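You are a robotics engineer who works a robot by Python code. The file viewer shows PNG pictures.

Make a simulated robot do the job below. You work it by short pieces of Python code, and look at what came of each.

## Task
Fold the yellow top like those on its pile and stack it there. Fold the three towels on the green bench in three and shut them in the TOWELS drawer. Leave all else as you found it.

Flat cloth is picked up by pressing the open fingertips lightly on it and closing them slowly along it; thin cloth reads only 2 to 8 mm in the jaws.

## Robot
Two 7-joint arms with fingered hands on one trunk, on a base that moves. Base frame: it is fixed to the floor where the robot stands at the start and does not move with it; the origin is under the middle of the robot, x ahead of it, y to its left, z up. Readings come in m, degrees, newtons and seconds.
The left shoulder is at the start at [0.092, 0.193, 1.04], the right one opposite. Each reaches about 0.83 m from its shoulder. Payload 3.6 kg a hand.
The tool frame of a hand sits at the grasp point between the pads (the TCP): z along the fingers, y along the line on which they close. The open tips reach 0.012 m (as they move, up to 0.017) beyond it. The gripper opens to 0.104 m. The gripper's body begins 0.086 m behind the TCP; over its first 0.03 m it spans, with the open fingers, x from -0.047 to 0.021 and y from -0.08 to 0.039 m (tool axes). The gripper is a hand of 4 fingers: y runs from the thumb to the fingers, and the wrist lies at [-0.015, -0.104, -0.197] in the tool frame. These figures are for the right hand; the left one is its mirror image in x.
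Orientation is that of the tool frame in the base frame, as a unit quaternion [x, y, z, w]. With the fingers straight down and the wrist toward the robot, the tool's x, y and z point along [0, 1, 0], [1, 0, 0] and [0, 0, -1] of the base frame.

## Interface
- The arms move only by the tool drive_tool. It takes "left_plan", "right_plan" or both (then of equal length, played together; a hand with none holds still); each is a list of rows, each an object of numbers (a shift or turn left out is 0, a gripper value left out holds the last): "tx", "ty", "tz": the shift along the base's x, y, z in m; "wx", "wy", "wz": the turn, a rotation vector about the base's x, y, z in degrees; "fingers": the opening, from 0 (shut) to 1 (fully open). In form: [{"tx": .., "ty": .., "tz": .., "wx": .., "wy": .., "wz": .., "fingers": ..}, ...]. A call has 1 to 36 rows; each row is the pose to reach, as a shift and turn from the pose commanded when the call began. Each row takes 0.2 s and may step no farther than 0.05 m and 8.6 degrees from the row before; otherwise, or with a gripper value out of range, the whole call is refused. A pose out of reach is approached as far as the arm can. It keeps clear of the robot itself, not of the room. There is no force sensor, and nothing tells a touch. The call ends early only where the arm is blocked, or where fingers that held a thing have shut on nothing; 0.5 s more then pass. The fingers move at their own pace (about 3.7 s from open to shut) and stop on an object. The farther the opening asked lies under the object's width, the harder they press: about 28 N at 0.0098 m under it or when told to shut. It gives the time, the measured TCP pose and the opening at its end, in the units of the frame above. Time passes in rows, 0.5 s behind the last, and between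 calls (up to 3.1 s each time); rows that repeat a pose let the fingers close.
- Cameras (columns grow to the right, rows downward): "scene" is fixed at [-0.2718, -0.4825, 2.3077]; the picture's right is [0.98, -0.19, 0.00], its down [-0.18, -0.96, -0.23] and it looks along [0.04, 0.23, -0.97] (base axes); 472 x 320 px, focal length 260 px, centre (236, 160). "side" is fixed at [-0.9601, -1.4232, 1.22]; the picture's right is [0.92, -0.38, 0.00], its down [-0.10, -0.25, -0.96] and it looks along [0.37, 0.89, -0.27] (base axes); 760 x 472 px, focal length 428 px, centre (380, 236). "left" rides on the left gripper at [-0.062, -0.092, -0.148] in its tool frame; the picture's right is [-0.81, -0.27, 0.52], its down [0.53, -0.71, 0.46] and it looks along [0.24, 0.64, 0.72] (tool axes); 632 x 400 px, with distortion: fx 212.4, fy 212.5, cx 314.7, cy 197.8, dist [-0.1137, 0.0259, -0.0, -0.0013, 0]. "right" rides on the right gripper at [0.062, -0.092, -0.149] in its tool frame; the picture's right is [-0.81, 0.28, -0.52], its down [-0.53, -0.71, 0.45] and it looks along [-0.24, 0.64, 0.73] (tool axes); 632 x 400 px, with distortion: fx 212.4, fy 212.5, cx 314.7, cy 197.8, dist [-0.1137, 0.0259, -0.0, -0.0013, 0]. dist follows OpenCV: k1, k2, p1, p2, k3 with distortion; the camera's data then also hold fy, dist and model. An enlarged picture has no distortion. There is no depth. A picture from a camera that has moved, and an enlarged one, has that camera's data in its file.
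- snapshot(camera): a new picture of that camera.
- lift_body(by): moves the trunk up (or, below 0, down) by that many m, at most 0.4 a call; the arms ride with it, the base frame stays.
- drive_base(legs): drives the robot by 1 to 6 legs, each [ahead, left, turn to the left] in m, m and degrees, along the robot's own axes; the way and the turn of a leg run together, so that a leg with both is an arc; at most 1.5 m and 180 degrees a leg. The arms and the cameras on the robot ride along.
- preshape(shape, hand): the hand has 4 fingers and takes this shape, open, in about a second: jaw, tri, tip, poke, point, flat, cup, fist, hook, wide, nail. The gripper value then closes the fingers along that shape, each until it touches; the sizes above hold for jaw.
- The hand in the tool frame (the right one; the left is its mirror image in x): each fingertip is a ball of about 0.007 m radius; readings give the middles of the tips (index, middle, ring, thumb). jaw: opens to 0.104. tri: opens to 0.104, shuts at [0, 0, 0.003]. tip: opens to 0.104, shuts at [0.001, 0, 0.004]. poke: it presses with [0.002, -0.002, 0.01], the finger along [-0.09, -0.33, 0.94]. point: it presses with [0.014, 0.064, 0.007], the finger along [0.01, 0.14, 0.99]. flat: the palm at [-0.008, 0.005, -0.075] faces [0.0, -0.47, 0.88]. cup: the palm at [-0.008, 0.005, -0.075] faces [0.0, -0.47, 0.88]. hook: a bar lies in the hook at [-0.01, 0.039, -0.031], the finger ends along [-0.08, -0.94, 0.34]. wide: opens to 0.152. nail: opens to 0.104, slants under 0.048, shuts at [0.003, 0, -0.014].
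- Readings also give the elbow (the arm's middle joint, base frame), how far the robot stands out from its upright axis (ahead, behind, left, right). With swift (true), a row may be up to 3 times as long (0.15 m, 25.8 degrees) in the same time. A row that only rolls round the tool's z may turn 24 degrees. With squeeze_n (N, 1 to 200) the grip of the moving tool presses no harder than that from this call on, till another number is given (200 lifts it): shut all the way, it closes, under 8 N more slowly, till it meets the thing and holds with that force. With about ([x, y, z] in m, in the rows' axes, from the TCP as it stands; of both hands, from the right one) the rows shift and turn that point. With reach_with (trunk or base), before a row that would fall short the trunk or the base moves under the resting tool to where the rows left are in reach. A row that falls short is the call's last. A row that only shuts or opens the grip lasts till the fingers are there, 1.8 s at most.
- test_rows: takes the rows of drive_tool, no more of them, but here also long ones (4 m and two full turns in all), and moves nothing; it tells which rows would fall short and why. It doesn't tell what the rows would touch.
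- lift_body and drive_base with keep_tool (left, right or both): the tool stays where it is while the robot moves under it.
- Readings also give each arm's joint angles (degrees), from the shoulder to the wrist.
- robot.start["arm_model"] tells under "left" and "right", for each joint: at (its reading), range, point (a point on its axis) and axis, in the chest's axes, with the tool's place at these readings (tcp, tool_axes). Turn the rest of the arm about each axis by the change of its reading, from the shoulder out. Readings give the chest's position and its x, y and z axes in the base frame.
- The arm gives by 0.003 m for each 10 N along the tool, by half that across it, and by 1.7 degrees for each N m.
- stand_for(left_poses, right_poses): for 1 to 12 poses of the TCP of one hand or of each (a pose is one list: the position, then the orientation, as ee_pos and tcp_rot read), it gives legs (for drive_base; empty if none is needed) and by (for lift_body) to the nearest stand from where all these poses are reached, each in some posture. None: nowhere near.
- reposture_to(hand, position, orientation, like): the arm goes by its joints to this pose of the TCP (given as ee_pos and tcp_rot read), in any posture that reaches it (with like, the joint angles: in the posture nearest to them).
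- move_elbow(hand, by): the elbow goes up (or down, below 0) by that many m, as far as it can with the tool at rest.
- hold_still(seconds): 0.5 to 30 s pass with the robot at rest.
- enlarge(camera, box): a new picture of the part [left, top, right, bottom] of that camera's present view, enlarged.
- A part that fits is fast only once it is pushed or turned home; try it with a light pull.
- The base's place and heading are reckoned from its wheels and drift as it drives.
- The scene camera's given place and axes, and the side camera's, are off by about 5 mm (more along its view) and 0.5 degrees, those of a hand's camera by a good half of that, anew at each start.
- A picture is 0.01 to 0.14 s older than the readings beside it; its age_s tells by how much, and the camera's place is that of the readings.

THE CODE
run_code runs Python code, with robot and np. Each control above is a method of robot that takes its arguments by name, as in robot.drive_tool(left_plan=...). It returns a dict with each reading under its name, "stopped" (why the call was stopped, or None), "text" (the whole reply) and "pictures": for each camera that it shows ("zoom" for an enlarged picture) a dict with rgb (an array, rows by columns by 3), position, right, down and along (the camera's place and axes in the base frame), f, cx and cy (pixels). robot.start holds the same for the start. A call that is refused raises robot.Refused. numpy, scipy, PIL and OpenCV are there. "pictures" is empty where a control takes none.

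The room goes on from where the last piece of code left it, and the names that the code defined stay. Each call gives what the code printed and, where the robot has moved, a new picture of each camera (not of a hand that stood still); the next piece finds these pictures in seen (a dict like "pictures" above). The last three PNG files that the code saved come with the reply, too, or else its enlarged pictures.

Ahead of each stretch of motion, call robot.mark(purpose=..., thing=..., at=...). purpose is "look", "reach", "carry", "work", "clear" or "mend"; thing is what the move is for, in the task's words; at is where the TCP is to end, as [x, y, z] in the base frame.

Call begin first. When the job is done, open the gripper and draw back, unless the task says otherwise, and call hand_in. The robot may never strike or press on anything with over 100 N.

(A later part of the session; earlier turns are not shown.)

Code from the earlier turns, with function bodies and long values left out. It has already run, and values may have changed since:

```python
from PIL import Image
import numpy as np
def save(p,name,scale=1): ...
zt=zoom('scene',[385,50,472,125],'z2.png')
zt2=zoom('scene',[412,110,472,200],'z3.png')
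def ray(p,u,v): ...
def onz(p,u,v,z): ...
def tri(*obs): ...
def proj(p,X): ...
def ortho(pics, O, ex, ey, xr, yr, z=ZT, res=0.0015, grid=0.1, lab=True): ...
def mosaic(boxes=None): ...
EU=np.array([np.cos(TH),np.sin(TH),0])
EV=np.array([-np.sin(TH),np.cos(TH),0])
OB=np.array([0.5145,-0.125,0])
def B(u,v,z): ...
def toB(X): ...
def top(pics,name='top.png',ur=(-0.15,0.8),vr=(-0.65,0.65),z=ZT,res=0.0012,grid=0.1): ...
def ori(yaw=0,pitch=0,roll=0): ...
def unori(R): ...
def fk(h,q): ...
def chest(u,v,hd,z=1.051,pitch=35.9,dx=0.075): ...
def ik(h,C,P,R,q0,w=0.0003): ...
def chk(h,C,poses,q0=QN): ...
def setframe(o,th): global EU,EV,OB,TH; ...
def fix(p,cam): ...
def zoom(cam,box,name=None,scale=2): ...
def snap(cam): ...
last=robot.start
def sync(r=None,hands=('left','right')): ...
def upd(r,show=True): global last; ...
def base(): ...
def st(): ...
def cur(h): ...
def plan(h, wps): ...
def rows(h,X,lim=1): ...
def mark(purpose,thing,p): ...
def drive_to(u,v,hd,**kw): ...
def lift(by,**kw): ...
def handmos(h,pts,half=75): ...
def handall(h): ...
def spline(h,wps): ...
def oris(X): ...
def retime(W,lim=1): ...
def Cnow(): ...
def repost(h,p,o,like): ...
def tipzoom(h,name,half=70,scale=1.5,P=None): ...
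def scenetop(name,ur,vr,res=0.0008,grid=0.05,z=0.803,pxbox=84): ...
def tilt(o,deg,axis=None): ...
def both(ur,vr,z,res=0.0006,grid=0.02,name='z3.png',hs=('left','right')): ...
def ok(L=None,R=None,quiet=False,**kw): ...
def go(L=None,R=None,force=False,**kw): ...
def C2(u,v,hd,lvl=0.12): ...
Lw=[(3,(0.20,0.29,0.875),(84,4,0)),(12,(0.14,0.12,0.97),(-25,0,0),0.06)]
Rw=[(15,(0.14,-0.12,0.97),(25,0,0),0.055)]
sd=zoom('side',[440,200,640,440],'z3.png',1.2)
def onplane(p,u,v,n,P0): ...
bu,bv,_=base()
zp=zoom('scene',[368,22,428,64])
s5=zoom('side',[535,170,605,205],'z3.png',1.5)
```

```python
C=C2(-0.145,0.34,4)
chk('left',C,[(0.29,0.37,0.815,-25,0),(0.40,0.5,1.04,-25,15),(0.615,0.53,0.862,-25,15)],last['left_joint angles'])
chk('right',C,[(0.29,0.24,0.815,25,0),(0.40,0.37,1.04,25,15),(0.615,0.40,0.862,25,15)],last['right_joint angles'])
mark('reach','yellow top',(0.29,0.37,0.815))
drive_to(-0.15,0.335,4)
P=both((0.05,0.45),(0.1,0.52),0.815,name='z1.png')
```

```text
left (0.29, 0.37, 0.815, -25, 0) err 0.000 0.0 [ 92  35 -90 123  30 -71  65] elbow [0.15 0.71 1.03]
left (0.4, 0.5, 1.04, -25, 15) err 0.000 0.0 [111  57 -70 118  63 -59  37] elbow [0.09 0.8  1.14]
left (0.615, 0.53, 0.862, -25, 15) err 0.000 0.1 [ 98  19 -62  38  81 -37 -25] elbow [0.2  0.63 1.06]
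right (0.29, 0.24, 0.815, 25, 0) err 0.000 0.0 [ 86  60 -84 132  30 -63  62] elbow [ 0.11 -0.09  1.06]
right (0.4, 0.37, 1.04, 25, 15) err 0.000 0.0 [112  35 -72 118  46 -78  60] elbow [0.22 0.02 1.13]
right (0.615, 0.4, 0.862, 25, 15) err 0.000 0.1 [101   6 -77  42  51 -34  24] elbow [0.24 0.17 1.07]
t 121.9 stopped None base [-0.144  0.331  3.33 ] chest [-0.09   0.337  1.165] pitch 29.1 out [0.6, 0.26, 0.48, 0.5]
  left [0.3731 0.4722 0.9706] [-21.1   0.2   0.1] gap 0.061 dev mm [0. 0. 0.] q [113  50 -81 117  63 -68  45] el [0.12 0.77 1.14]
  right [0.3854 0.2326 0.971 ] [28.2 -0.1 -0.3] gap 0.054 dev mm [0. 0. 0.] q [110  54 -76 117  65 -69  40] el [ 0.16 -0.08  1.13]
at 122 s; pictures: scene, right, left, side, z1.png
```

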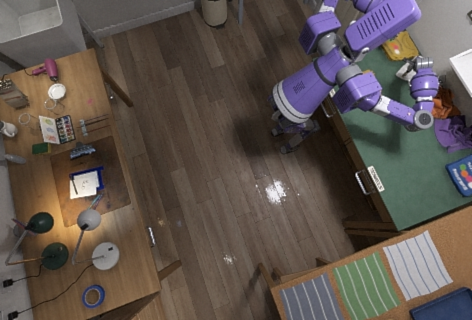

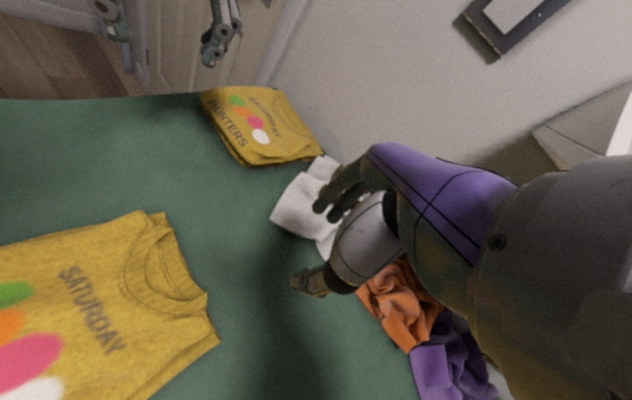

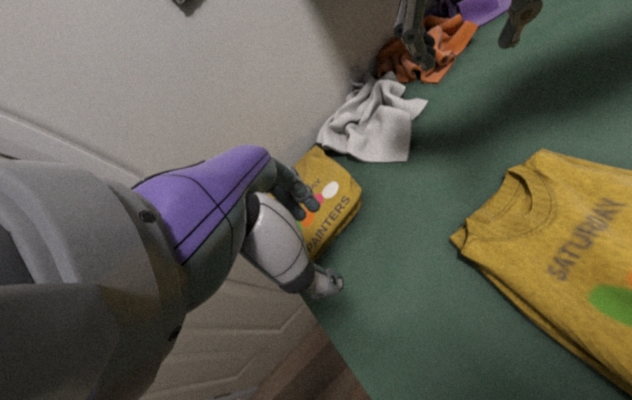

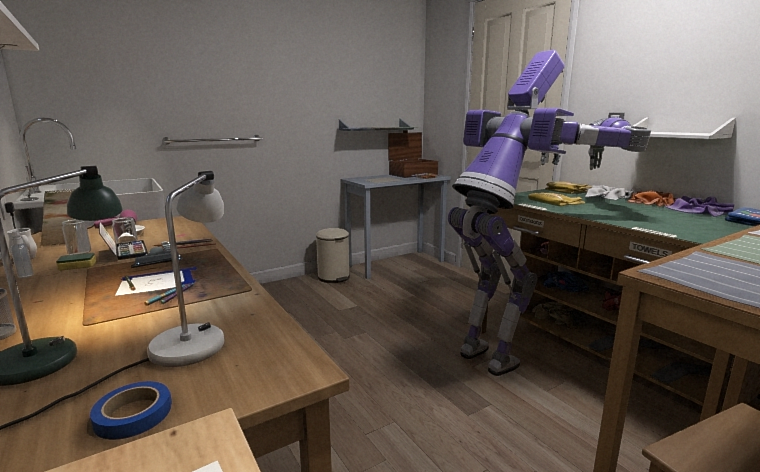

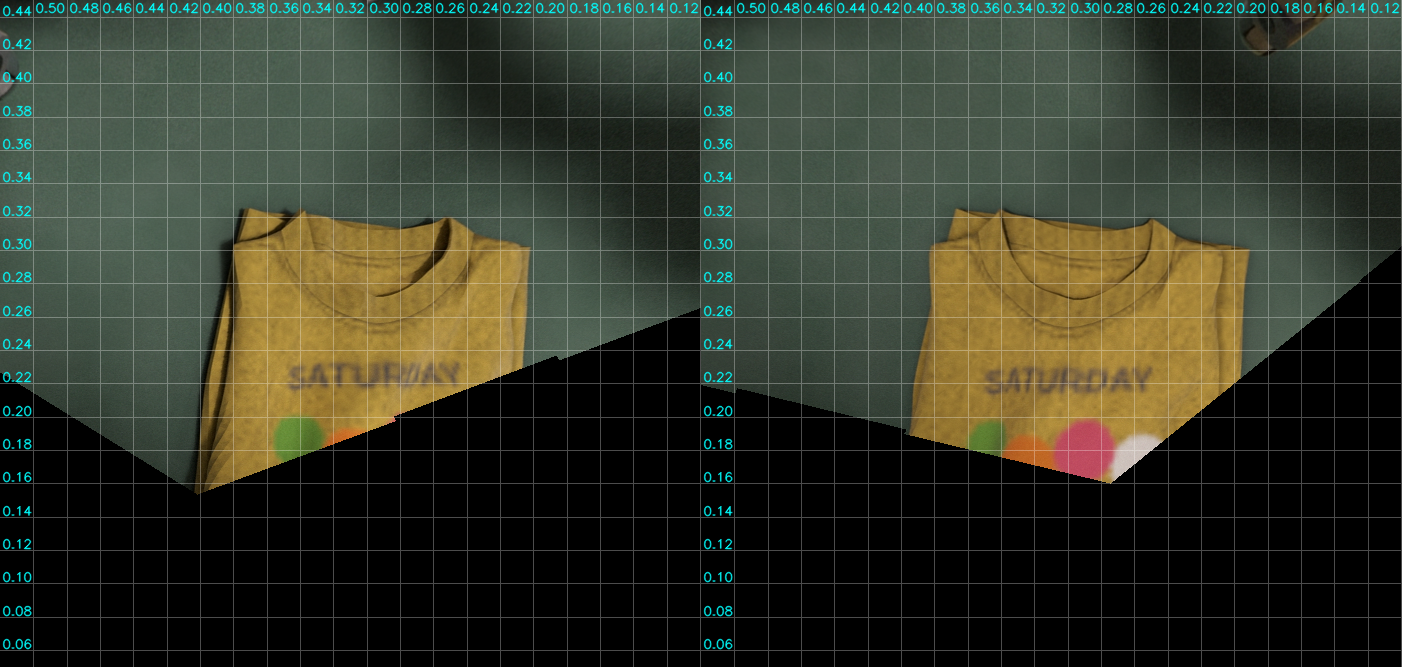

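```python
def dirv(y): return np.array([np.cos(np.radians(y)),np.sin(np.radians(y))])
def thumbpinch(T,yaw,op,z0=0.814,z1=0.812,p0=-3.5,p1=-3,endgap=0.008,n=9):
    d=dirv(yaw);a=np.array(T)+d*(op/2+0.007);b=np.array(T)+d*(endgap/2+0.005)
    return a,[(3,(a[0],a[1],z0+0.012),(yaw,p0,0),op),(2,(a[0],a[1],z0)),(n,(b[0],b[1],z1),(yaw,p1,0),0.0),(1,)],b
aL,wL,bL=thumbpinch((0.273,0.362),-26,0.062);aR,wR,bR=thumbpinch((0.267,0.229),20,0.056)
Lw=[(5,(aL[0]+0.003,aL[1]+0.01,0.875),(-26,-2,0),0.062)]+wL;Rw=[(5,(aR[0]+0.005,aR[1]-0.003,0.875),(20,-2,0),0.056)]+wR
Lc=[(4,(0.29,0.365,0.90),tilt((-26,0,0),8)),(5,(0.36,0.43,1.02),tilt((-24,0,0),25)),(5,(0.48,0.527,1.04),tilt((-22,0,0),30)),(4,(0.555,0.527,0.97),tilt((-22,0,0),22)),(5,(0.612,0.527,0.863),tilt((-22,0,0),12))]
Rc=[(4,(0.285,0.24,0.90),tilt((20,0,0),8)),(5,(0.358,0.303,1.02),tilt((22,0,0),25)),(5,(0.48,0.40,1.04),tilt((24,0,0),30)),(4,(0.555,0.40,0.97),tilt((24,0,0),22)),(5,(0.612,0.40,0.863),tilt((24,0,0),12))]
print(bL,bR,ok(Lw+Lc,Rw+Rc))
go(Lw,Rw,squeeze_n=20)
print(last['left_fingertips'],last['right_fingertips'])
_=tipzoom('left','z1.png',40,P=(bR[0],bR[1],0.82));_=tipzoom('right','z2.png',40,P=(bL[0],bL[1],0.82));_=zoom('side',[520,170,600,220],'z3.png',1.3)
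```

```text
43 rows: right hand would fall short: row 21, 22 (row 21: joint 4 at its end (1 is at the shoulder); short by 0.019 m and 2.0 degrees; another posture of the arm reaches the last pose; with reach_with the robot looks for a place from which the rows are in reach)
[0.2811 0.3581] [0.2755 0.2321] False
t 127.2 stopped None base [-0.144  0.331  3.33 ] chest [-0.091  0.338  1.166] pitch 29.0 out [0.48, 0.26, 0.4, 0.5]
  left [0.2825 0.358  0.8152] [-26.   -2.9  -0. ] gap 0.0095 dev mm [ 1.4 -0.   3.2] q [ 96  34 -93 122  34 -71  66] el [0.16 0.7  1.05]
  right [0.2759 0.2337 0.8158] [20.2 -3.   0.2] gap 0.0 dev mm [0.4 1.6 3.8] q [ 88  57 -86 133  31 -69  67] el [ 0.12 -0.09  1.06]
[[-0.0053, 0.0107, 0.0027], [0.0105, 0.0111, 0.0028], [0.027, 0.0068, 0.0009], [-0.0001, -0.0061, 0.0004]] [[0.0062, -0.0025, 0.0031], [-0.0091, -0.0004, 0.0046], [-0.0279, 0.0006, -0.0002], [0.0008, -0.0188, 0.0023]]
at 127 s; pictures: scene, right, left, side, z1.png, z2.png, z3.png
```

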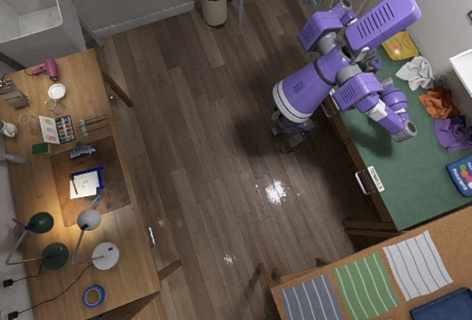

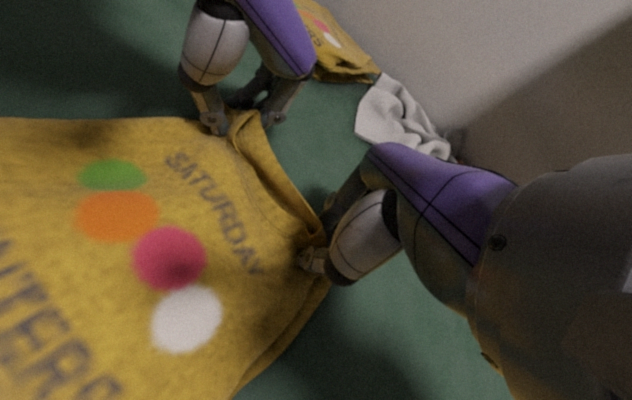

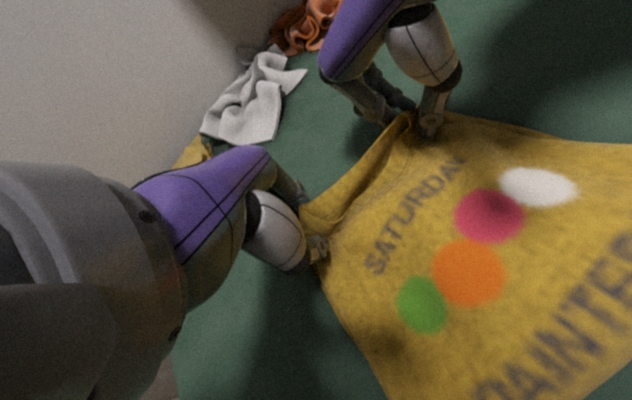

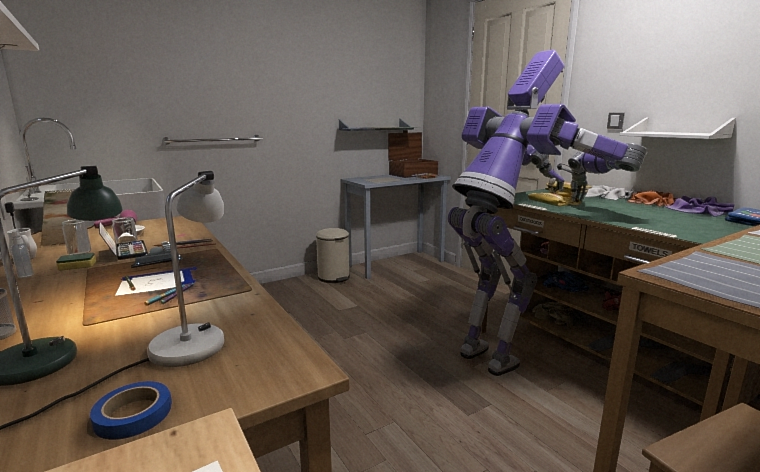

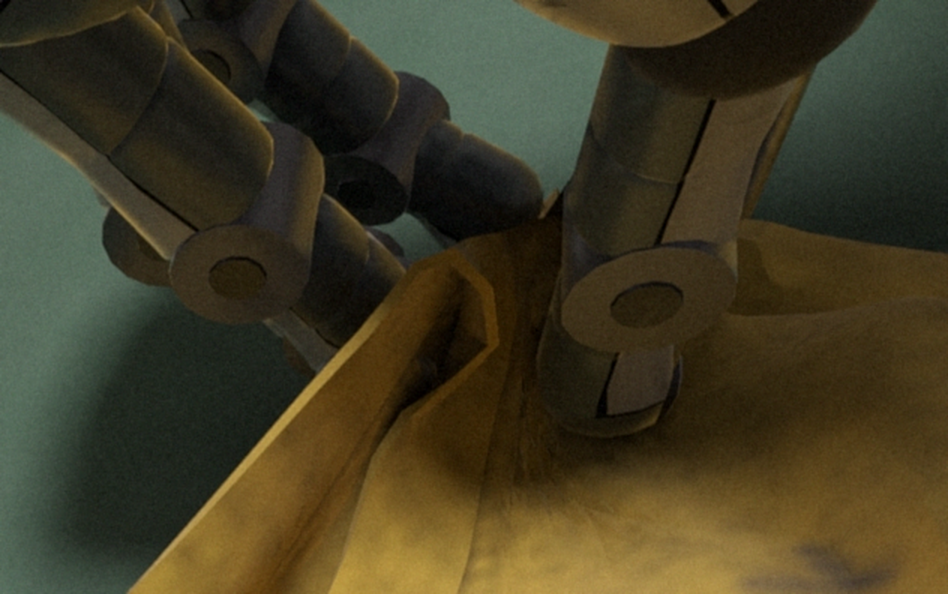

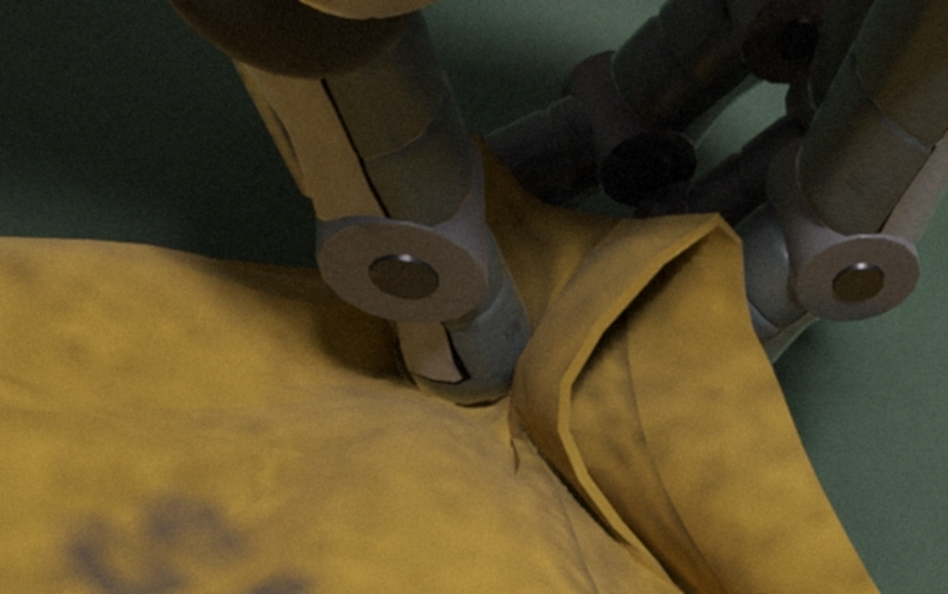

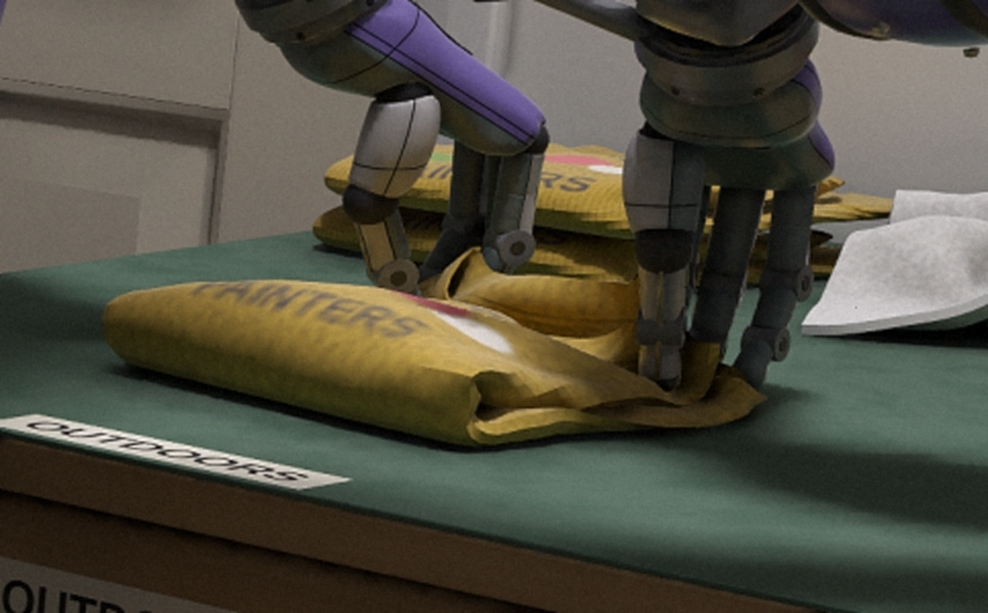

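```python
mark('carry','yellow top',(0.612,0.527,0.863))
Lc=[(5,(0.325,0.375,0.885),tilt((-25,0,0),3))]
Rc=[(5,(0.322,0.25,0.885),tilt((21,0,0),3))]
go(Lc,Rc)
print(last['left_fingertips'],last['right_fingertips'])
_=tipzoom('left','z1.png',55,P=(0.32,0.25,0.87));_=tipzoom('right','z2.png',55,P=(0.325,0.375,0.87));_=zoom('side',[530,160,610,215],'z3.png',1.3)
```

```text
t 129.5 stopped None base [-0.144  0.331  3.33 ] chest [-0.09   0.338  1.164] pitch 29.2 out [0.52, 0.26, 0.42, 0.5]
  left [0.3244 0.3748 0.8849] [-25.1   2.4   1.3] gap 0.0038 dev mm [-0.6 -0.2 -0.1] q [104  38 -89 124  40 -71  63] el [0.16 0.71 1.08]
  right [0.3222 0.2507 0.8845] [20.9  2.8 -1.3] gap 0.0 dev mm [ 0.2  0.7 -0.5] q [ 97  55 -82 132  38 -72  64] el [ 0.14 -0.08  1.08]
[[-0.0084, 0.0103, 0.0042], [0.0109, 0.0088, 0.004], [0.027, 0.003, 0.0007], [-0.0017, -0.0058, 0.0015]] [[0.0062, -0.0025, 0.0031], [-0.0089, -0.0011, 0.0039], [-0.0279, 0.0006, -0.0002], [0.0016, -0.0197, 0.0025]]
at 130 s; pictures: scene, right, left, side, z1.png, z2.png, z3.png
```

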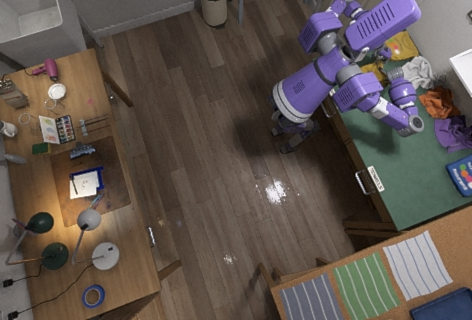

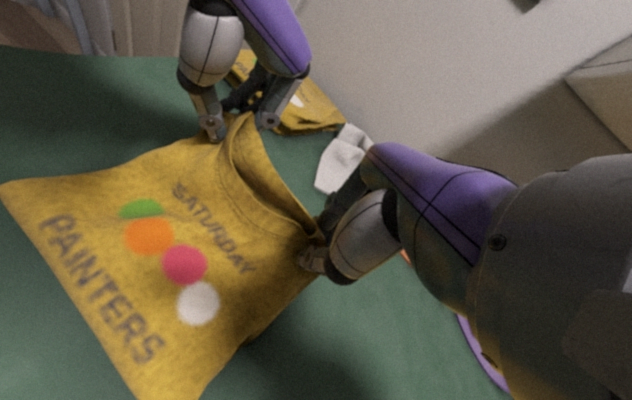

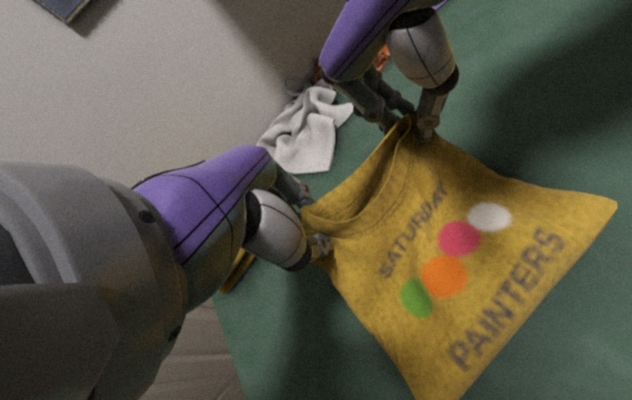

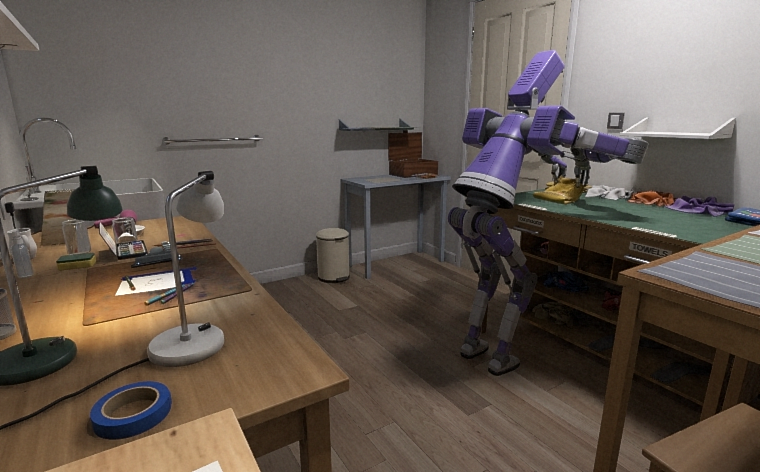

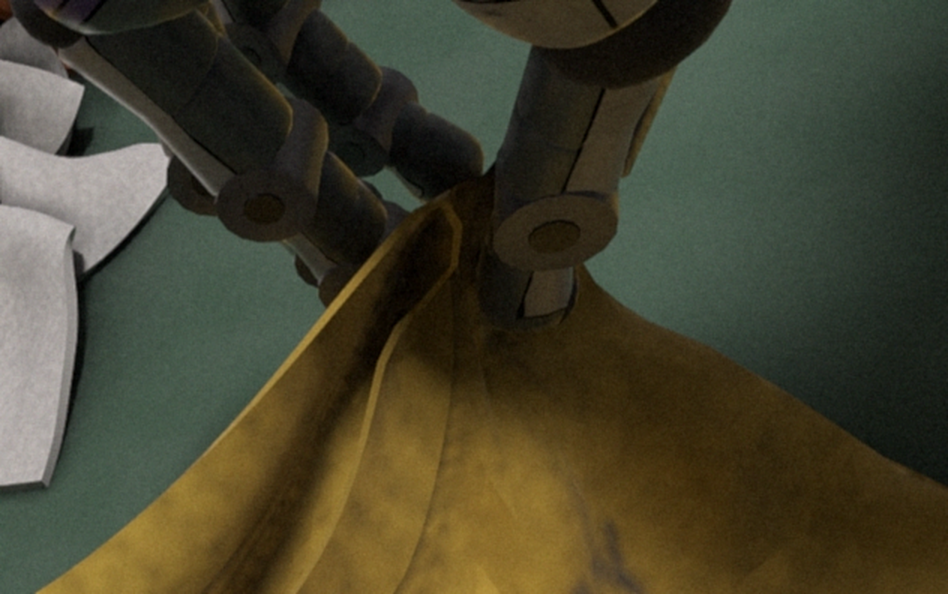

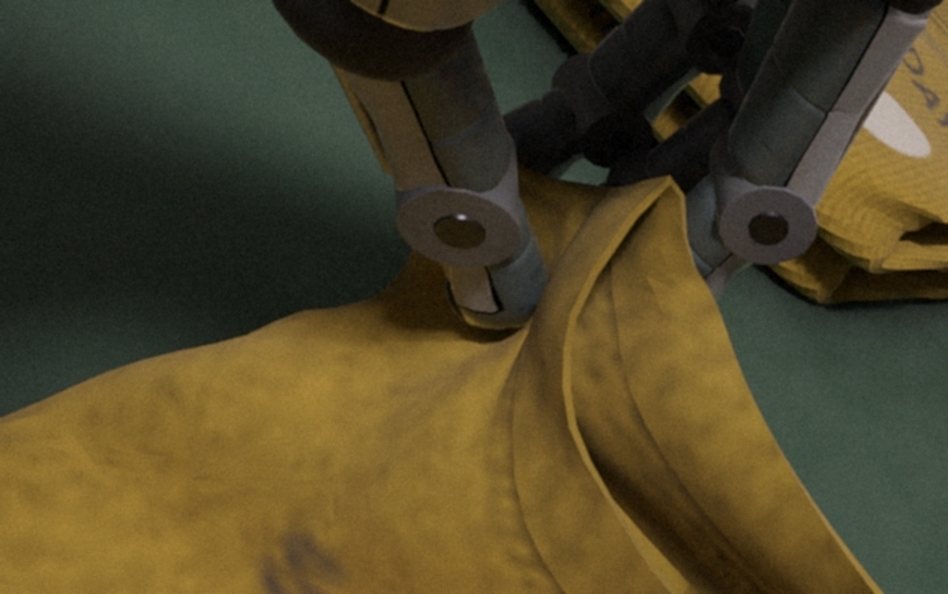

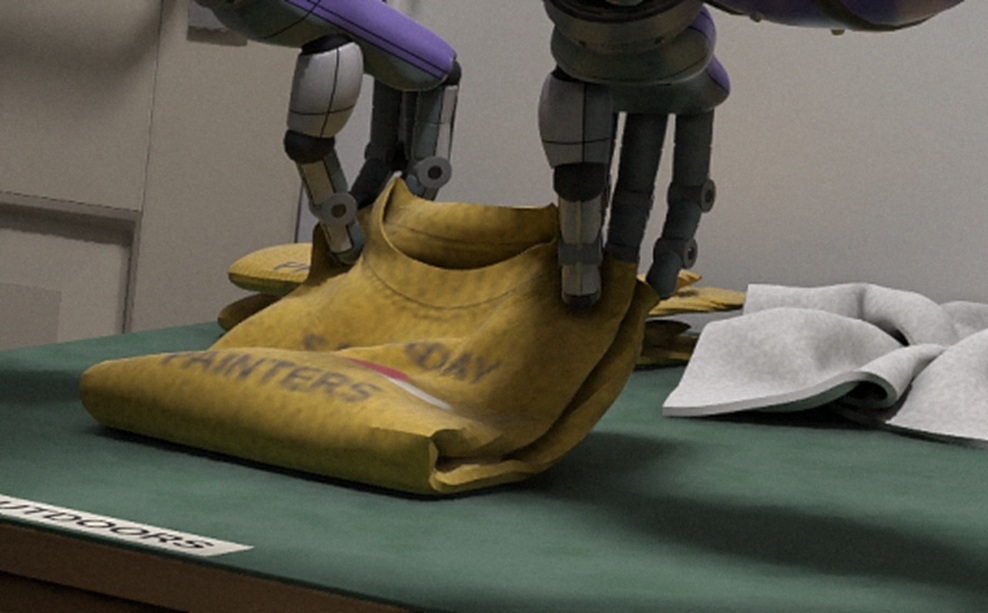

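```python
Lc=[(4,(0.355,0.43,0.975),tilt((-24,0,0),14)),(4,(0.41,0.50,1.035),tilt((-22,0,0),24)),(4,(0.50,0.527,1.04),tilt((-22,0,0),26))]
Rc=[(4,(0.354,0.306,0.975),tilt((22,0,0),14)),(4,(0.41,0.376,1.035),tilt((24,0,0),24)),(4,(0.50,0.403,1.04),tilt((24,0,0),26))]
go(Lc,Rc)
print(last['left_fingertips'],last['right_fingertips'])
_=zoom('side',[535,130,635,205],'z3.png',1.3)
P=both((0.35,0.72),(0.28,0.65),0.85,name='z1.png')
```

```text
t 132.8 stopped None base [-0.143  0.331  3.33 ] chest [-0.09   0.338  1.166] pitch 29.1 out [0.69, 0.26, 0.49, 0.34]
  left [0.5001 0.5275 1.0398] [-24.   23.7  10.2] gap 0.0014 dev mm [ 0.1  0.5 -0.2] q [115  52 -81 103  48 -47  37] el [0.12 0.77 1.14]
  right [0.4997 0.4039 1.0399] [ 26.2  23.3 -11.1] gap 0.0 dev mm [-0.3  0.9 -0.1] q [114  22 -79  96  31 -71  55] el [0.24 0.08 1.13]
[[-0.0092, 0.0101, 0.0052], [0.0105, 0.0079, 0.0051], [0.0266, 0.0005, 0.0009], [-0.0024, -0.006, 0.0015]] [[0.0065, -0.0007, 0.0031], [-0.0074, -0.0003, 0.0047], [-0.0279, 0.0006, -0.0002], [0.0015, -0.0183, 0.0024]]
at 133 s; pictures: scene, right, left, side, z3.png, z1.png
```

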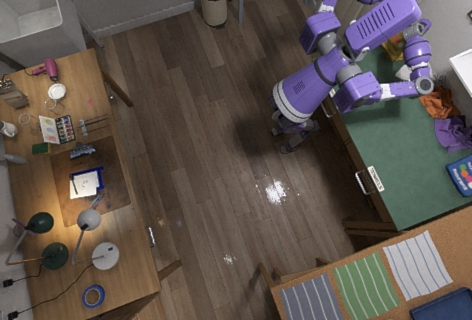

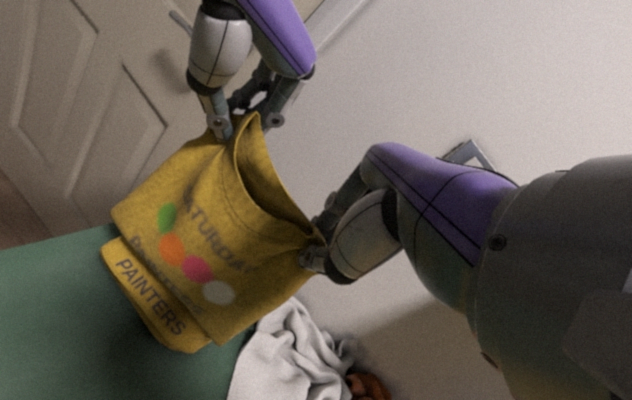

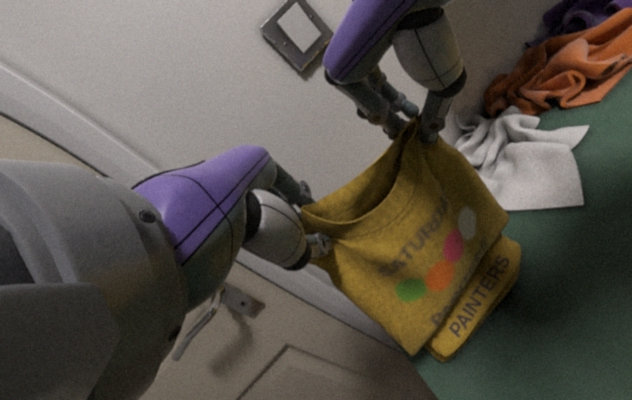

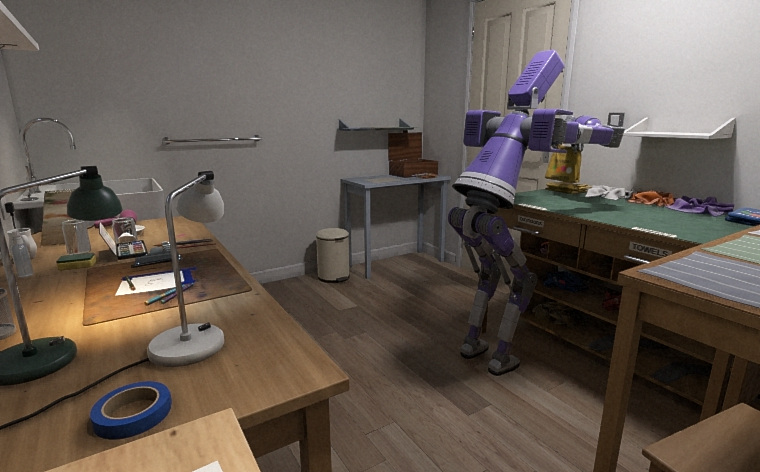

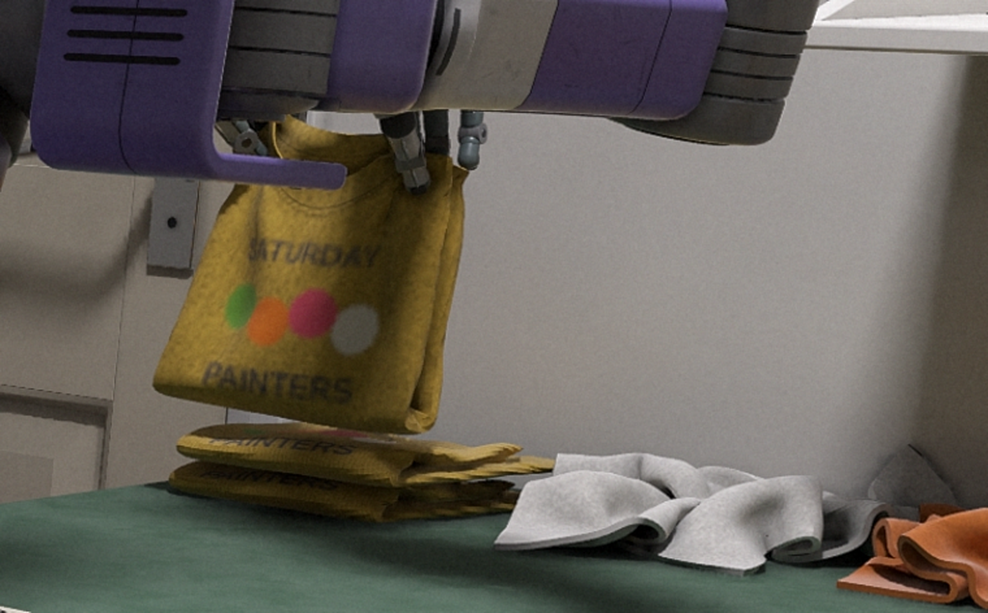

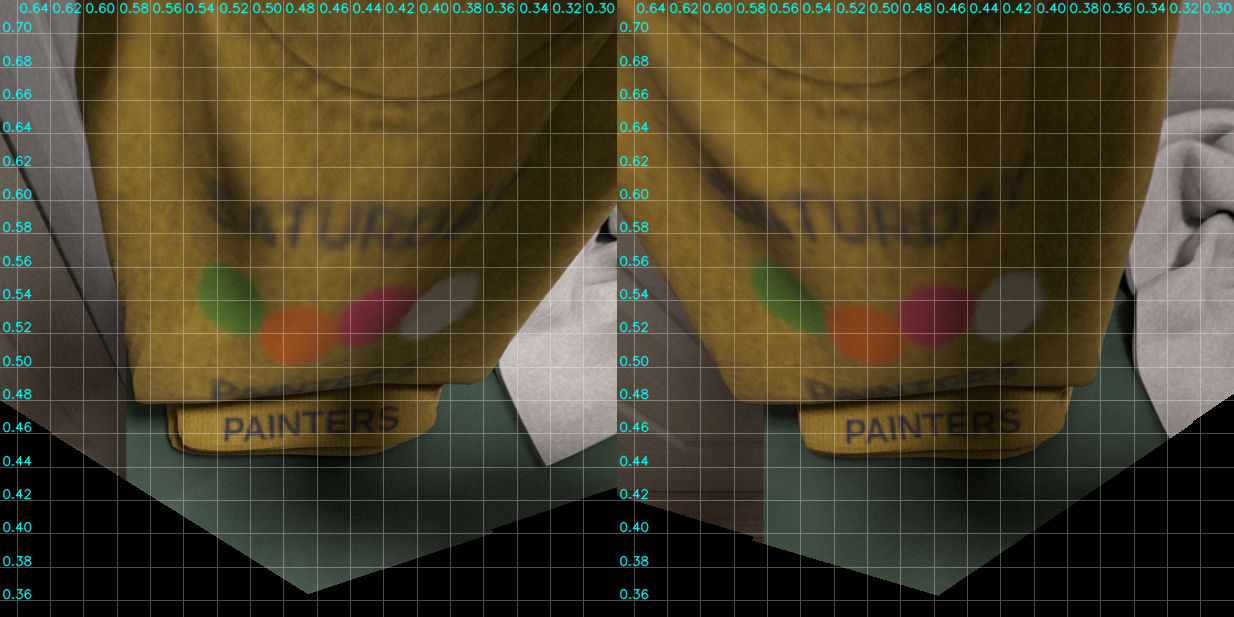

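```python
Lc=[(2,(0.503,0.524,1.015),tilt((-22,0,0),25)),(3,(0.55,0.523,0.975),tilt((-22,0,0),20)),(3,(0.592,0.523,0.92),tilt((-22,0,0),14)),(4,(0.61,0.523,0.868),tilt((-22,0,0),9))]
Rc=[(2,(0.505,0.40,1.015),tilt((24,0,0),25)),(3,(0.554,0.399,0.975),tilt((24,0,0),20)),(3,(0.598,0.399,0.92),tilt((24,0,0),14)),(4,(0.618,0.399,0.868),tilt((24,0,0),9))]
go(Lc,Rc)
_=zoom('side',[535,160,615,210],'z3.png',1.3)
P=both((0.35,0.72),(0.28,0.65),0.86,name='z1.png')
```

```text
t 136.6 stopped None base [-0.144  0.331  3.33 ] chest [-0.091  0.338  1.166] pitch 29.0 out [0.81, 0.26, 0.34, 0.26]
  left [0.6095 0.5231 0.8719] [-22.2   8.6   3.6] gap 0.0014 dev mm [-0.5  0.1  3.9] q [106  20 -82  40  82 -37  -8] el [0.21 0.63 1.09]
  right [0.6171 0.4005 0.8727] [24.6  8.4 -3.6] gap 0.0 dev mm [-0.9  1.5  4.7] q [107  -9 -76  14  65 -37   4] el [0.23 0.24 1.1 ]
at 137 s; pictures: scene, right, left, side, z3.png, z1.png
```

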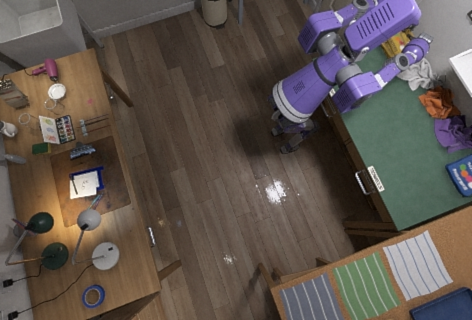

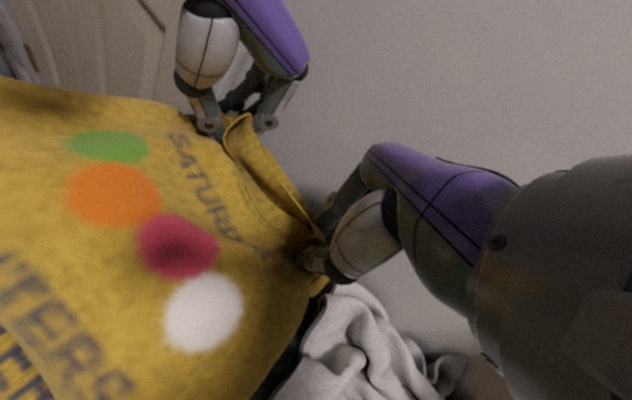

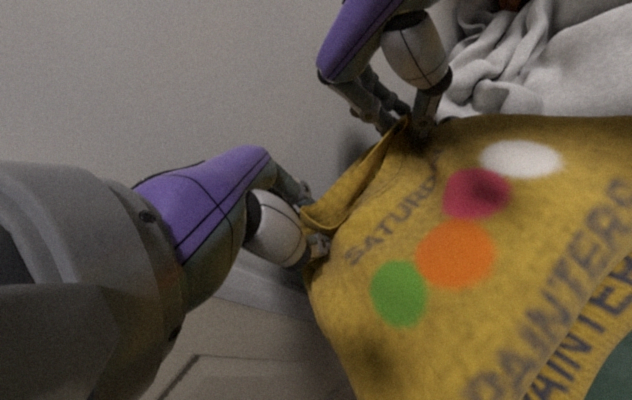

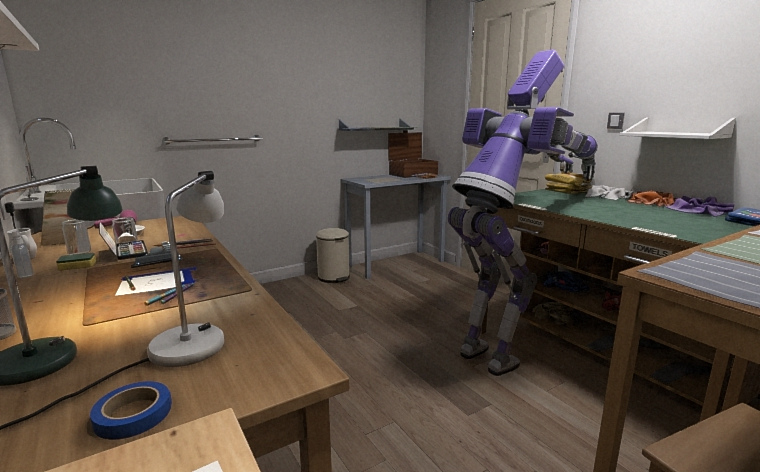

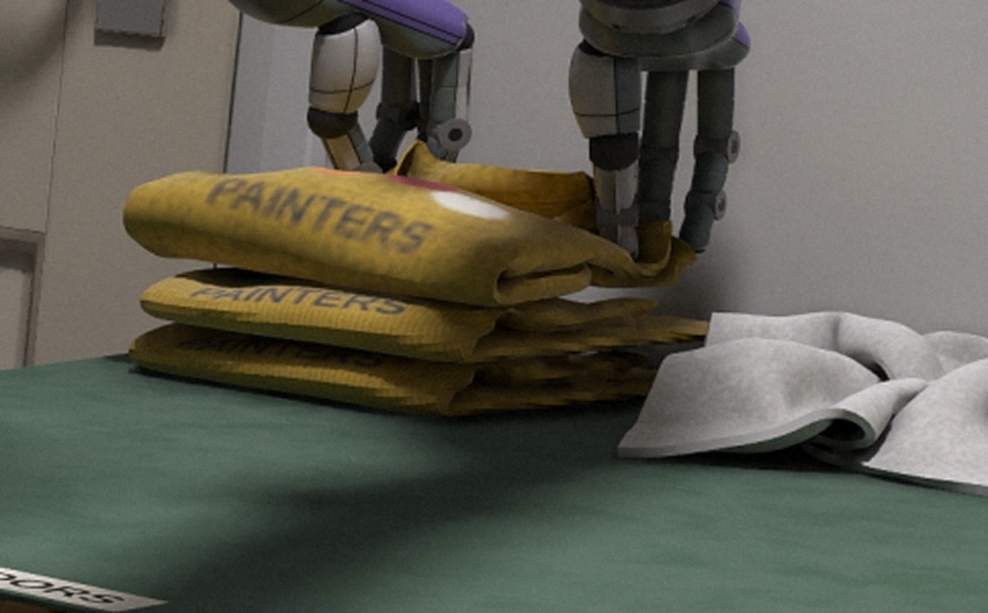

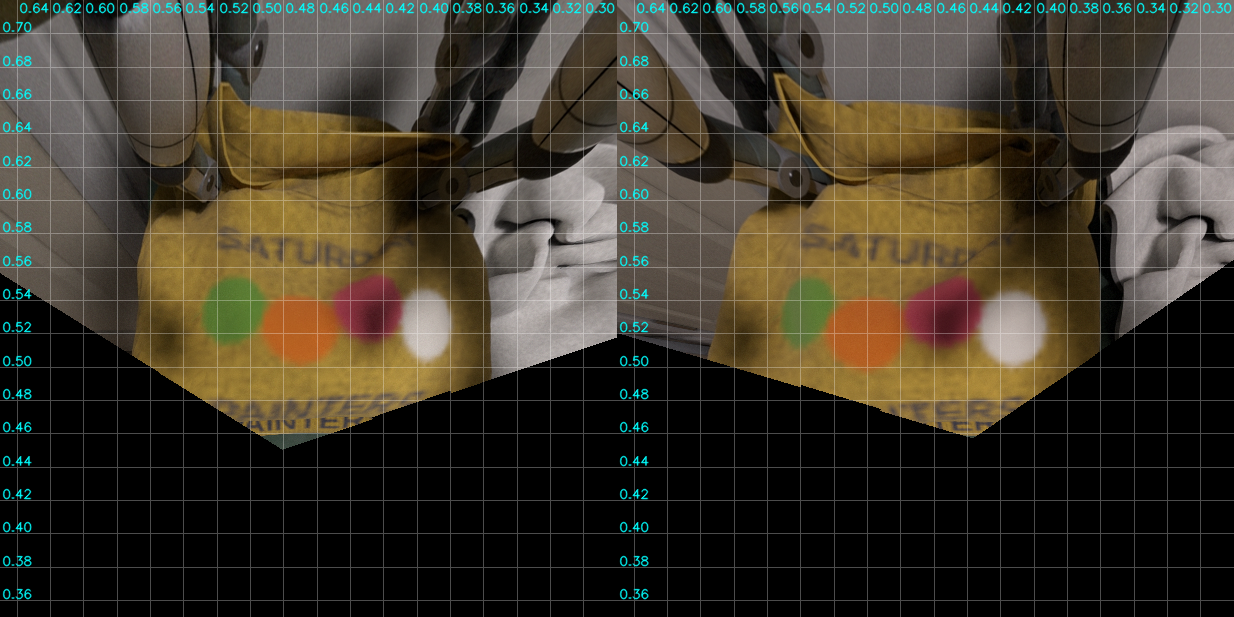

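```python
mark('clear','yellow top',(0.42,0.52,0.98))
oL=tilt((-22,0,0),9);oR=tilt((24,0,0),9)
Lw=[(2,(0.61,0.523,0.875),oL,0.012),(5,(0.612,0.523,0.88),oL,0.046),(4,(0.61,0.524,0.94),tilt((-22,0,0),12),0.05),(6,(0.42,0.54,0.99),(-22,8,0))]
Rw=[(2,(0.616,0.399,0.875),oR,0.012),(5,(0.614,0.399,0.88),oR,0.046),(4,(0.612,0.398,0.94),tilt((24,0,0),12),0.05),(6,(0.40,0.33,0.97),(24,8,0))]
go(Lw,Rw)
_=zoom('side',[535,160,615,210],'z3.png',1.3)
P=both((0.35,0.72),(0.1,0.65),0.87,name='z1.png',res=0.0008)
_=tipzoom('right','z2.png',55,P=(0.55,0.47,0.87))
```

```text
t 141.2 stopped None base [-0.144  0.331  3.33 ] chest [-0.09   0.338  1.166] pitch 29.0 out [0.64, 0.26, 0.51, 0.43]
  left [0.4191 0.5398 0.9898] [-22.1   8.2   0.2] gap 0.05 dev mm [-0.9 -0.2 -0.2] q [118  59 -86 110  68 -53  32] el [0.09 0.79 1.15]
  right [0.3998 0.3303 0.97  ] [24.   8.5 -0.4] gap 0.0497 dev mm [-0.2  0.3  0. ] q [109  39 -79 117  46 -72  60] el [ 0.21 -0.01  1.12]
at 141 s; pictures: scene, right, left, side, z3.png, z1.png, z2.png
```

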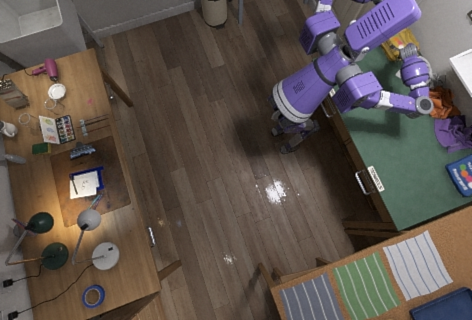

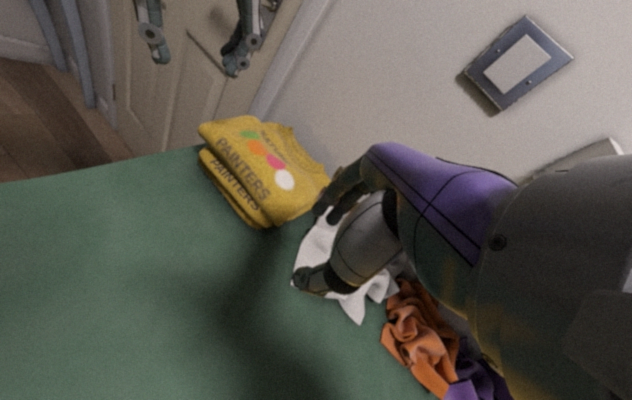

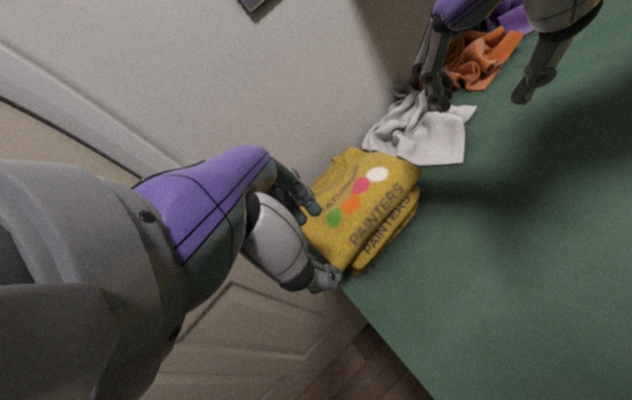

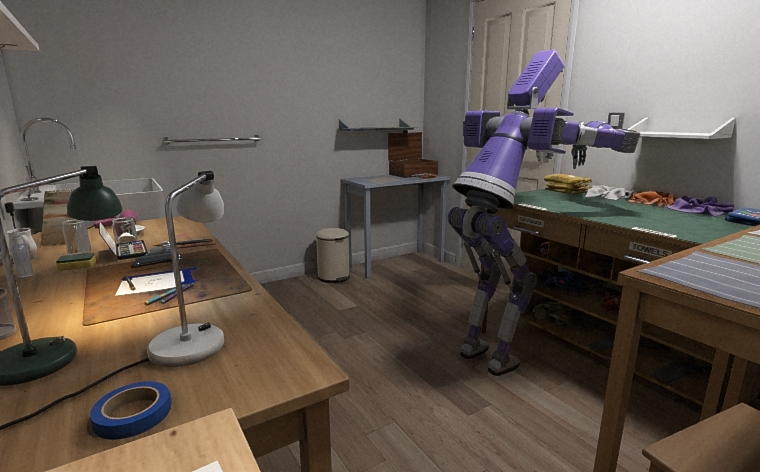

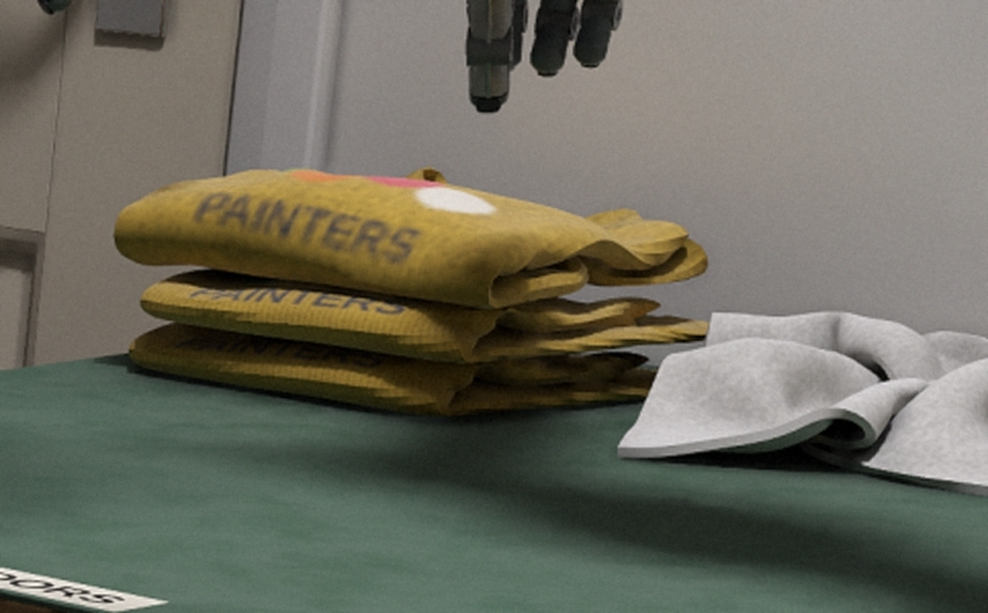

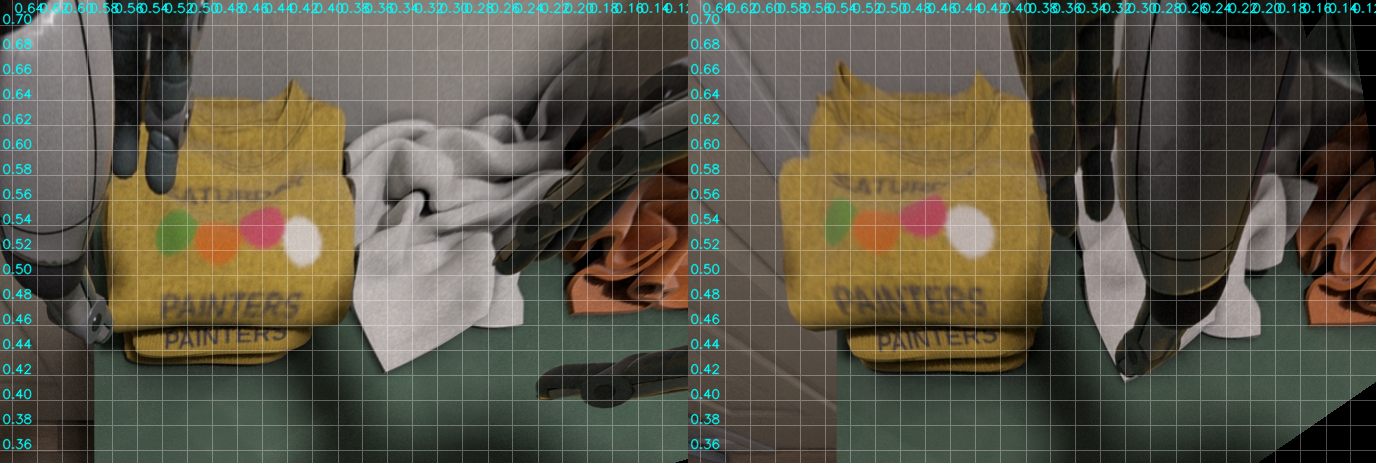

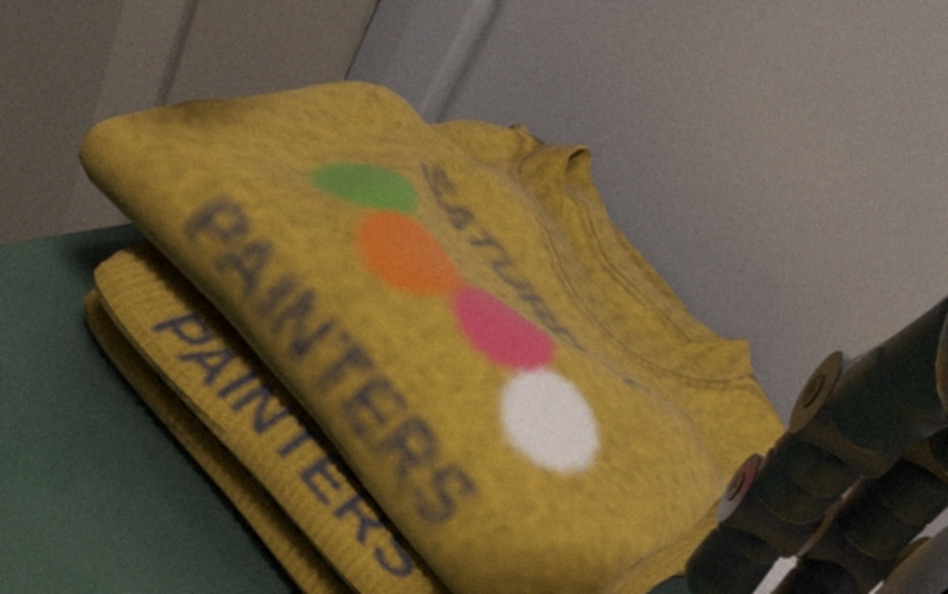

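```python
_=tipzoom('left','z1.png',42,P=(0.58,0.24,0.82))
im,_=ortho([zt,zp,zt2],OB,EU,EV,(0.42,0.74),(-0.32,0.40),0.815,0.0005,0.05);Image.fromarray(im).save('z2.png')
_=zoom('side',[580,170,660,220],'z3.png',1.5)
```

```text
at 141 s; pictures: z1.png, z2.png, z3.png
```

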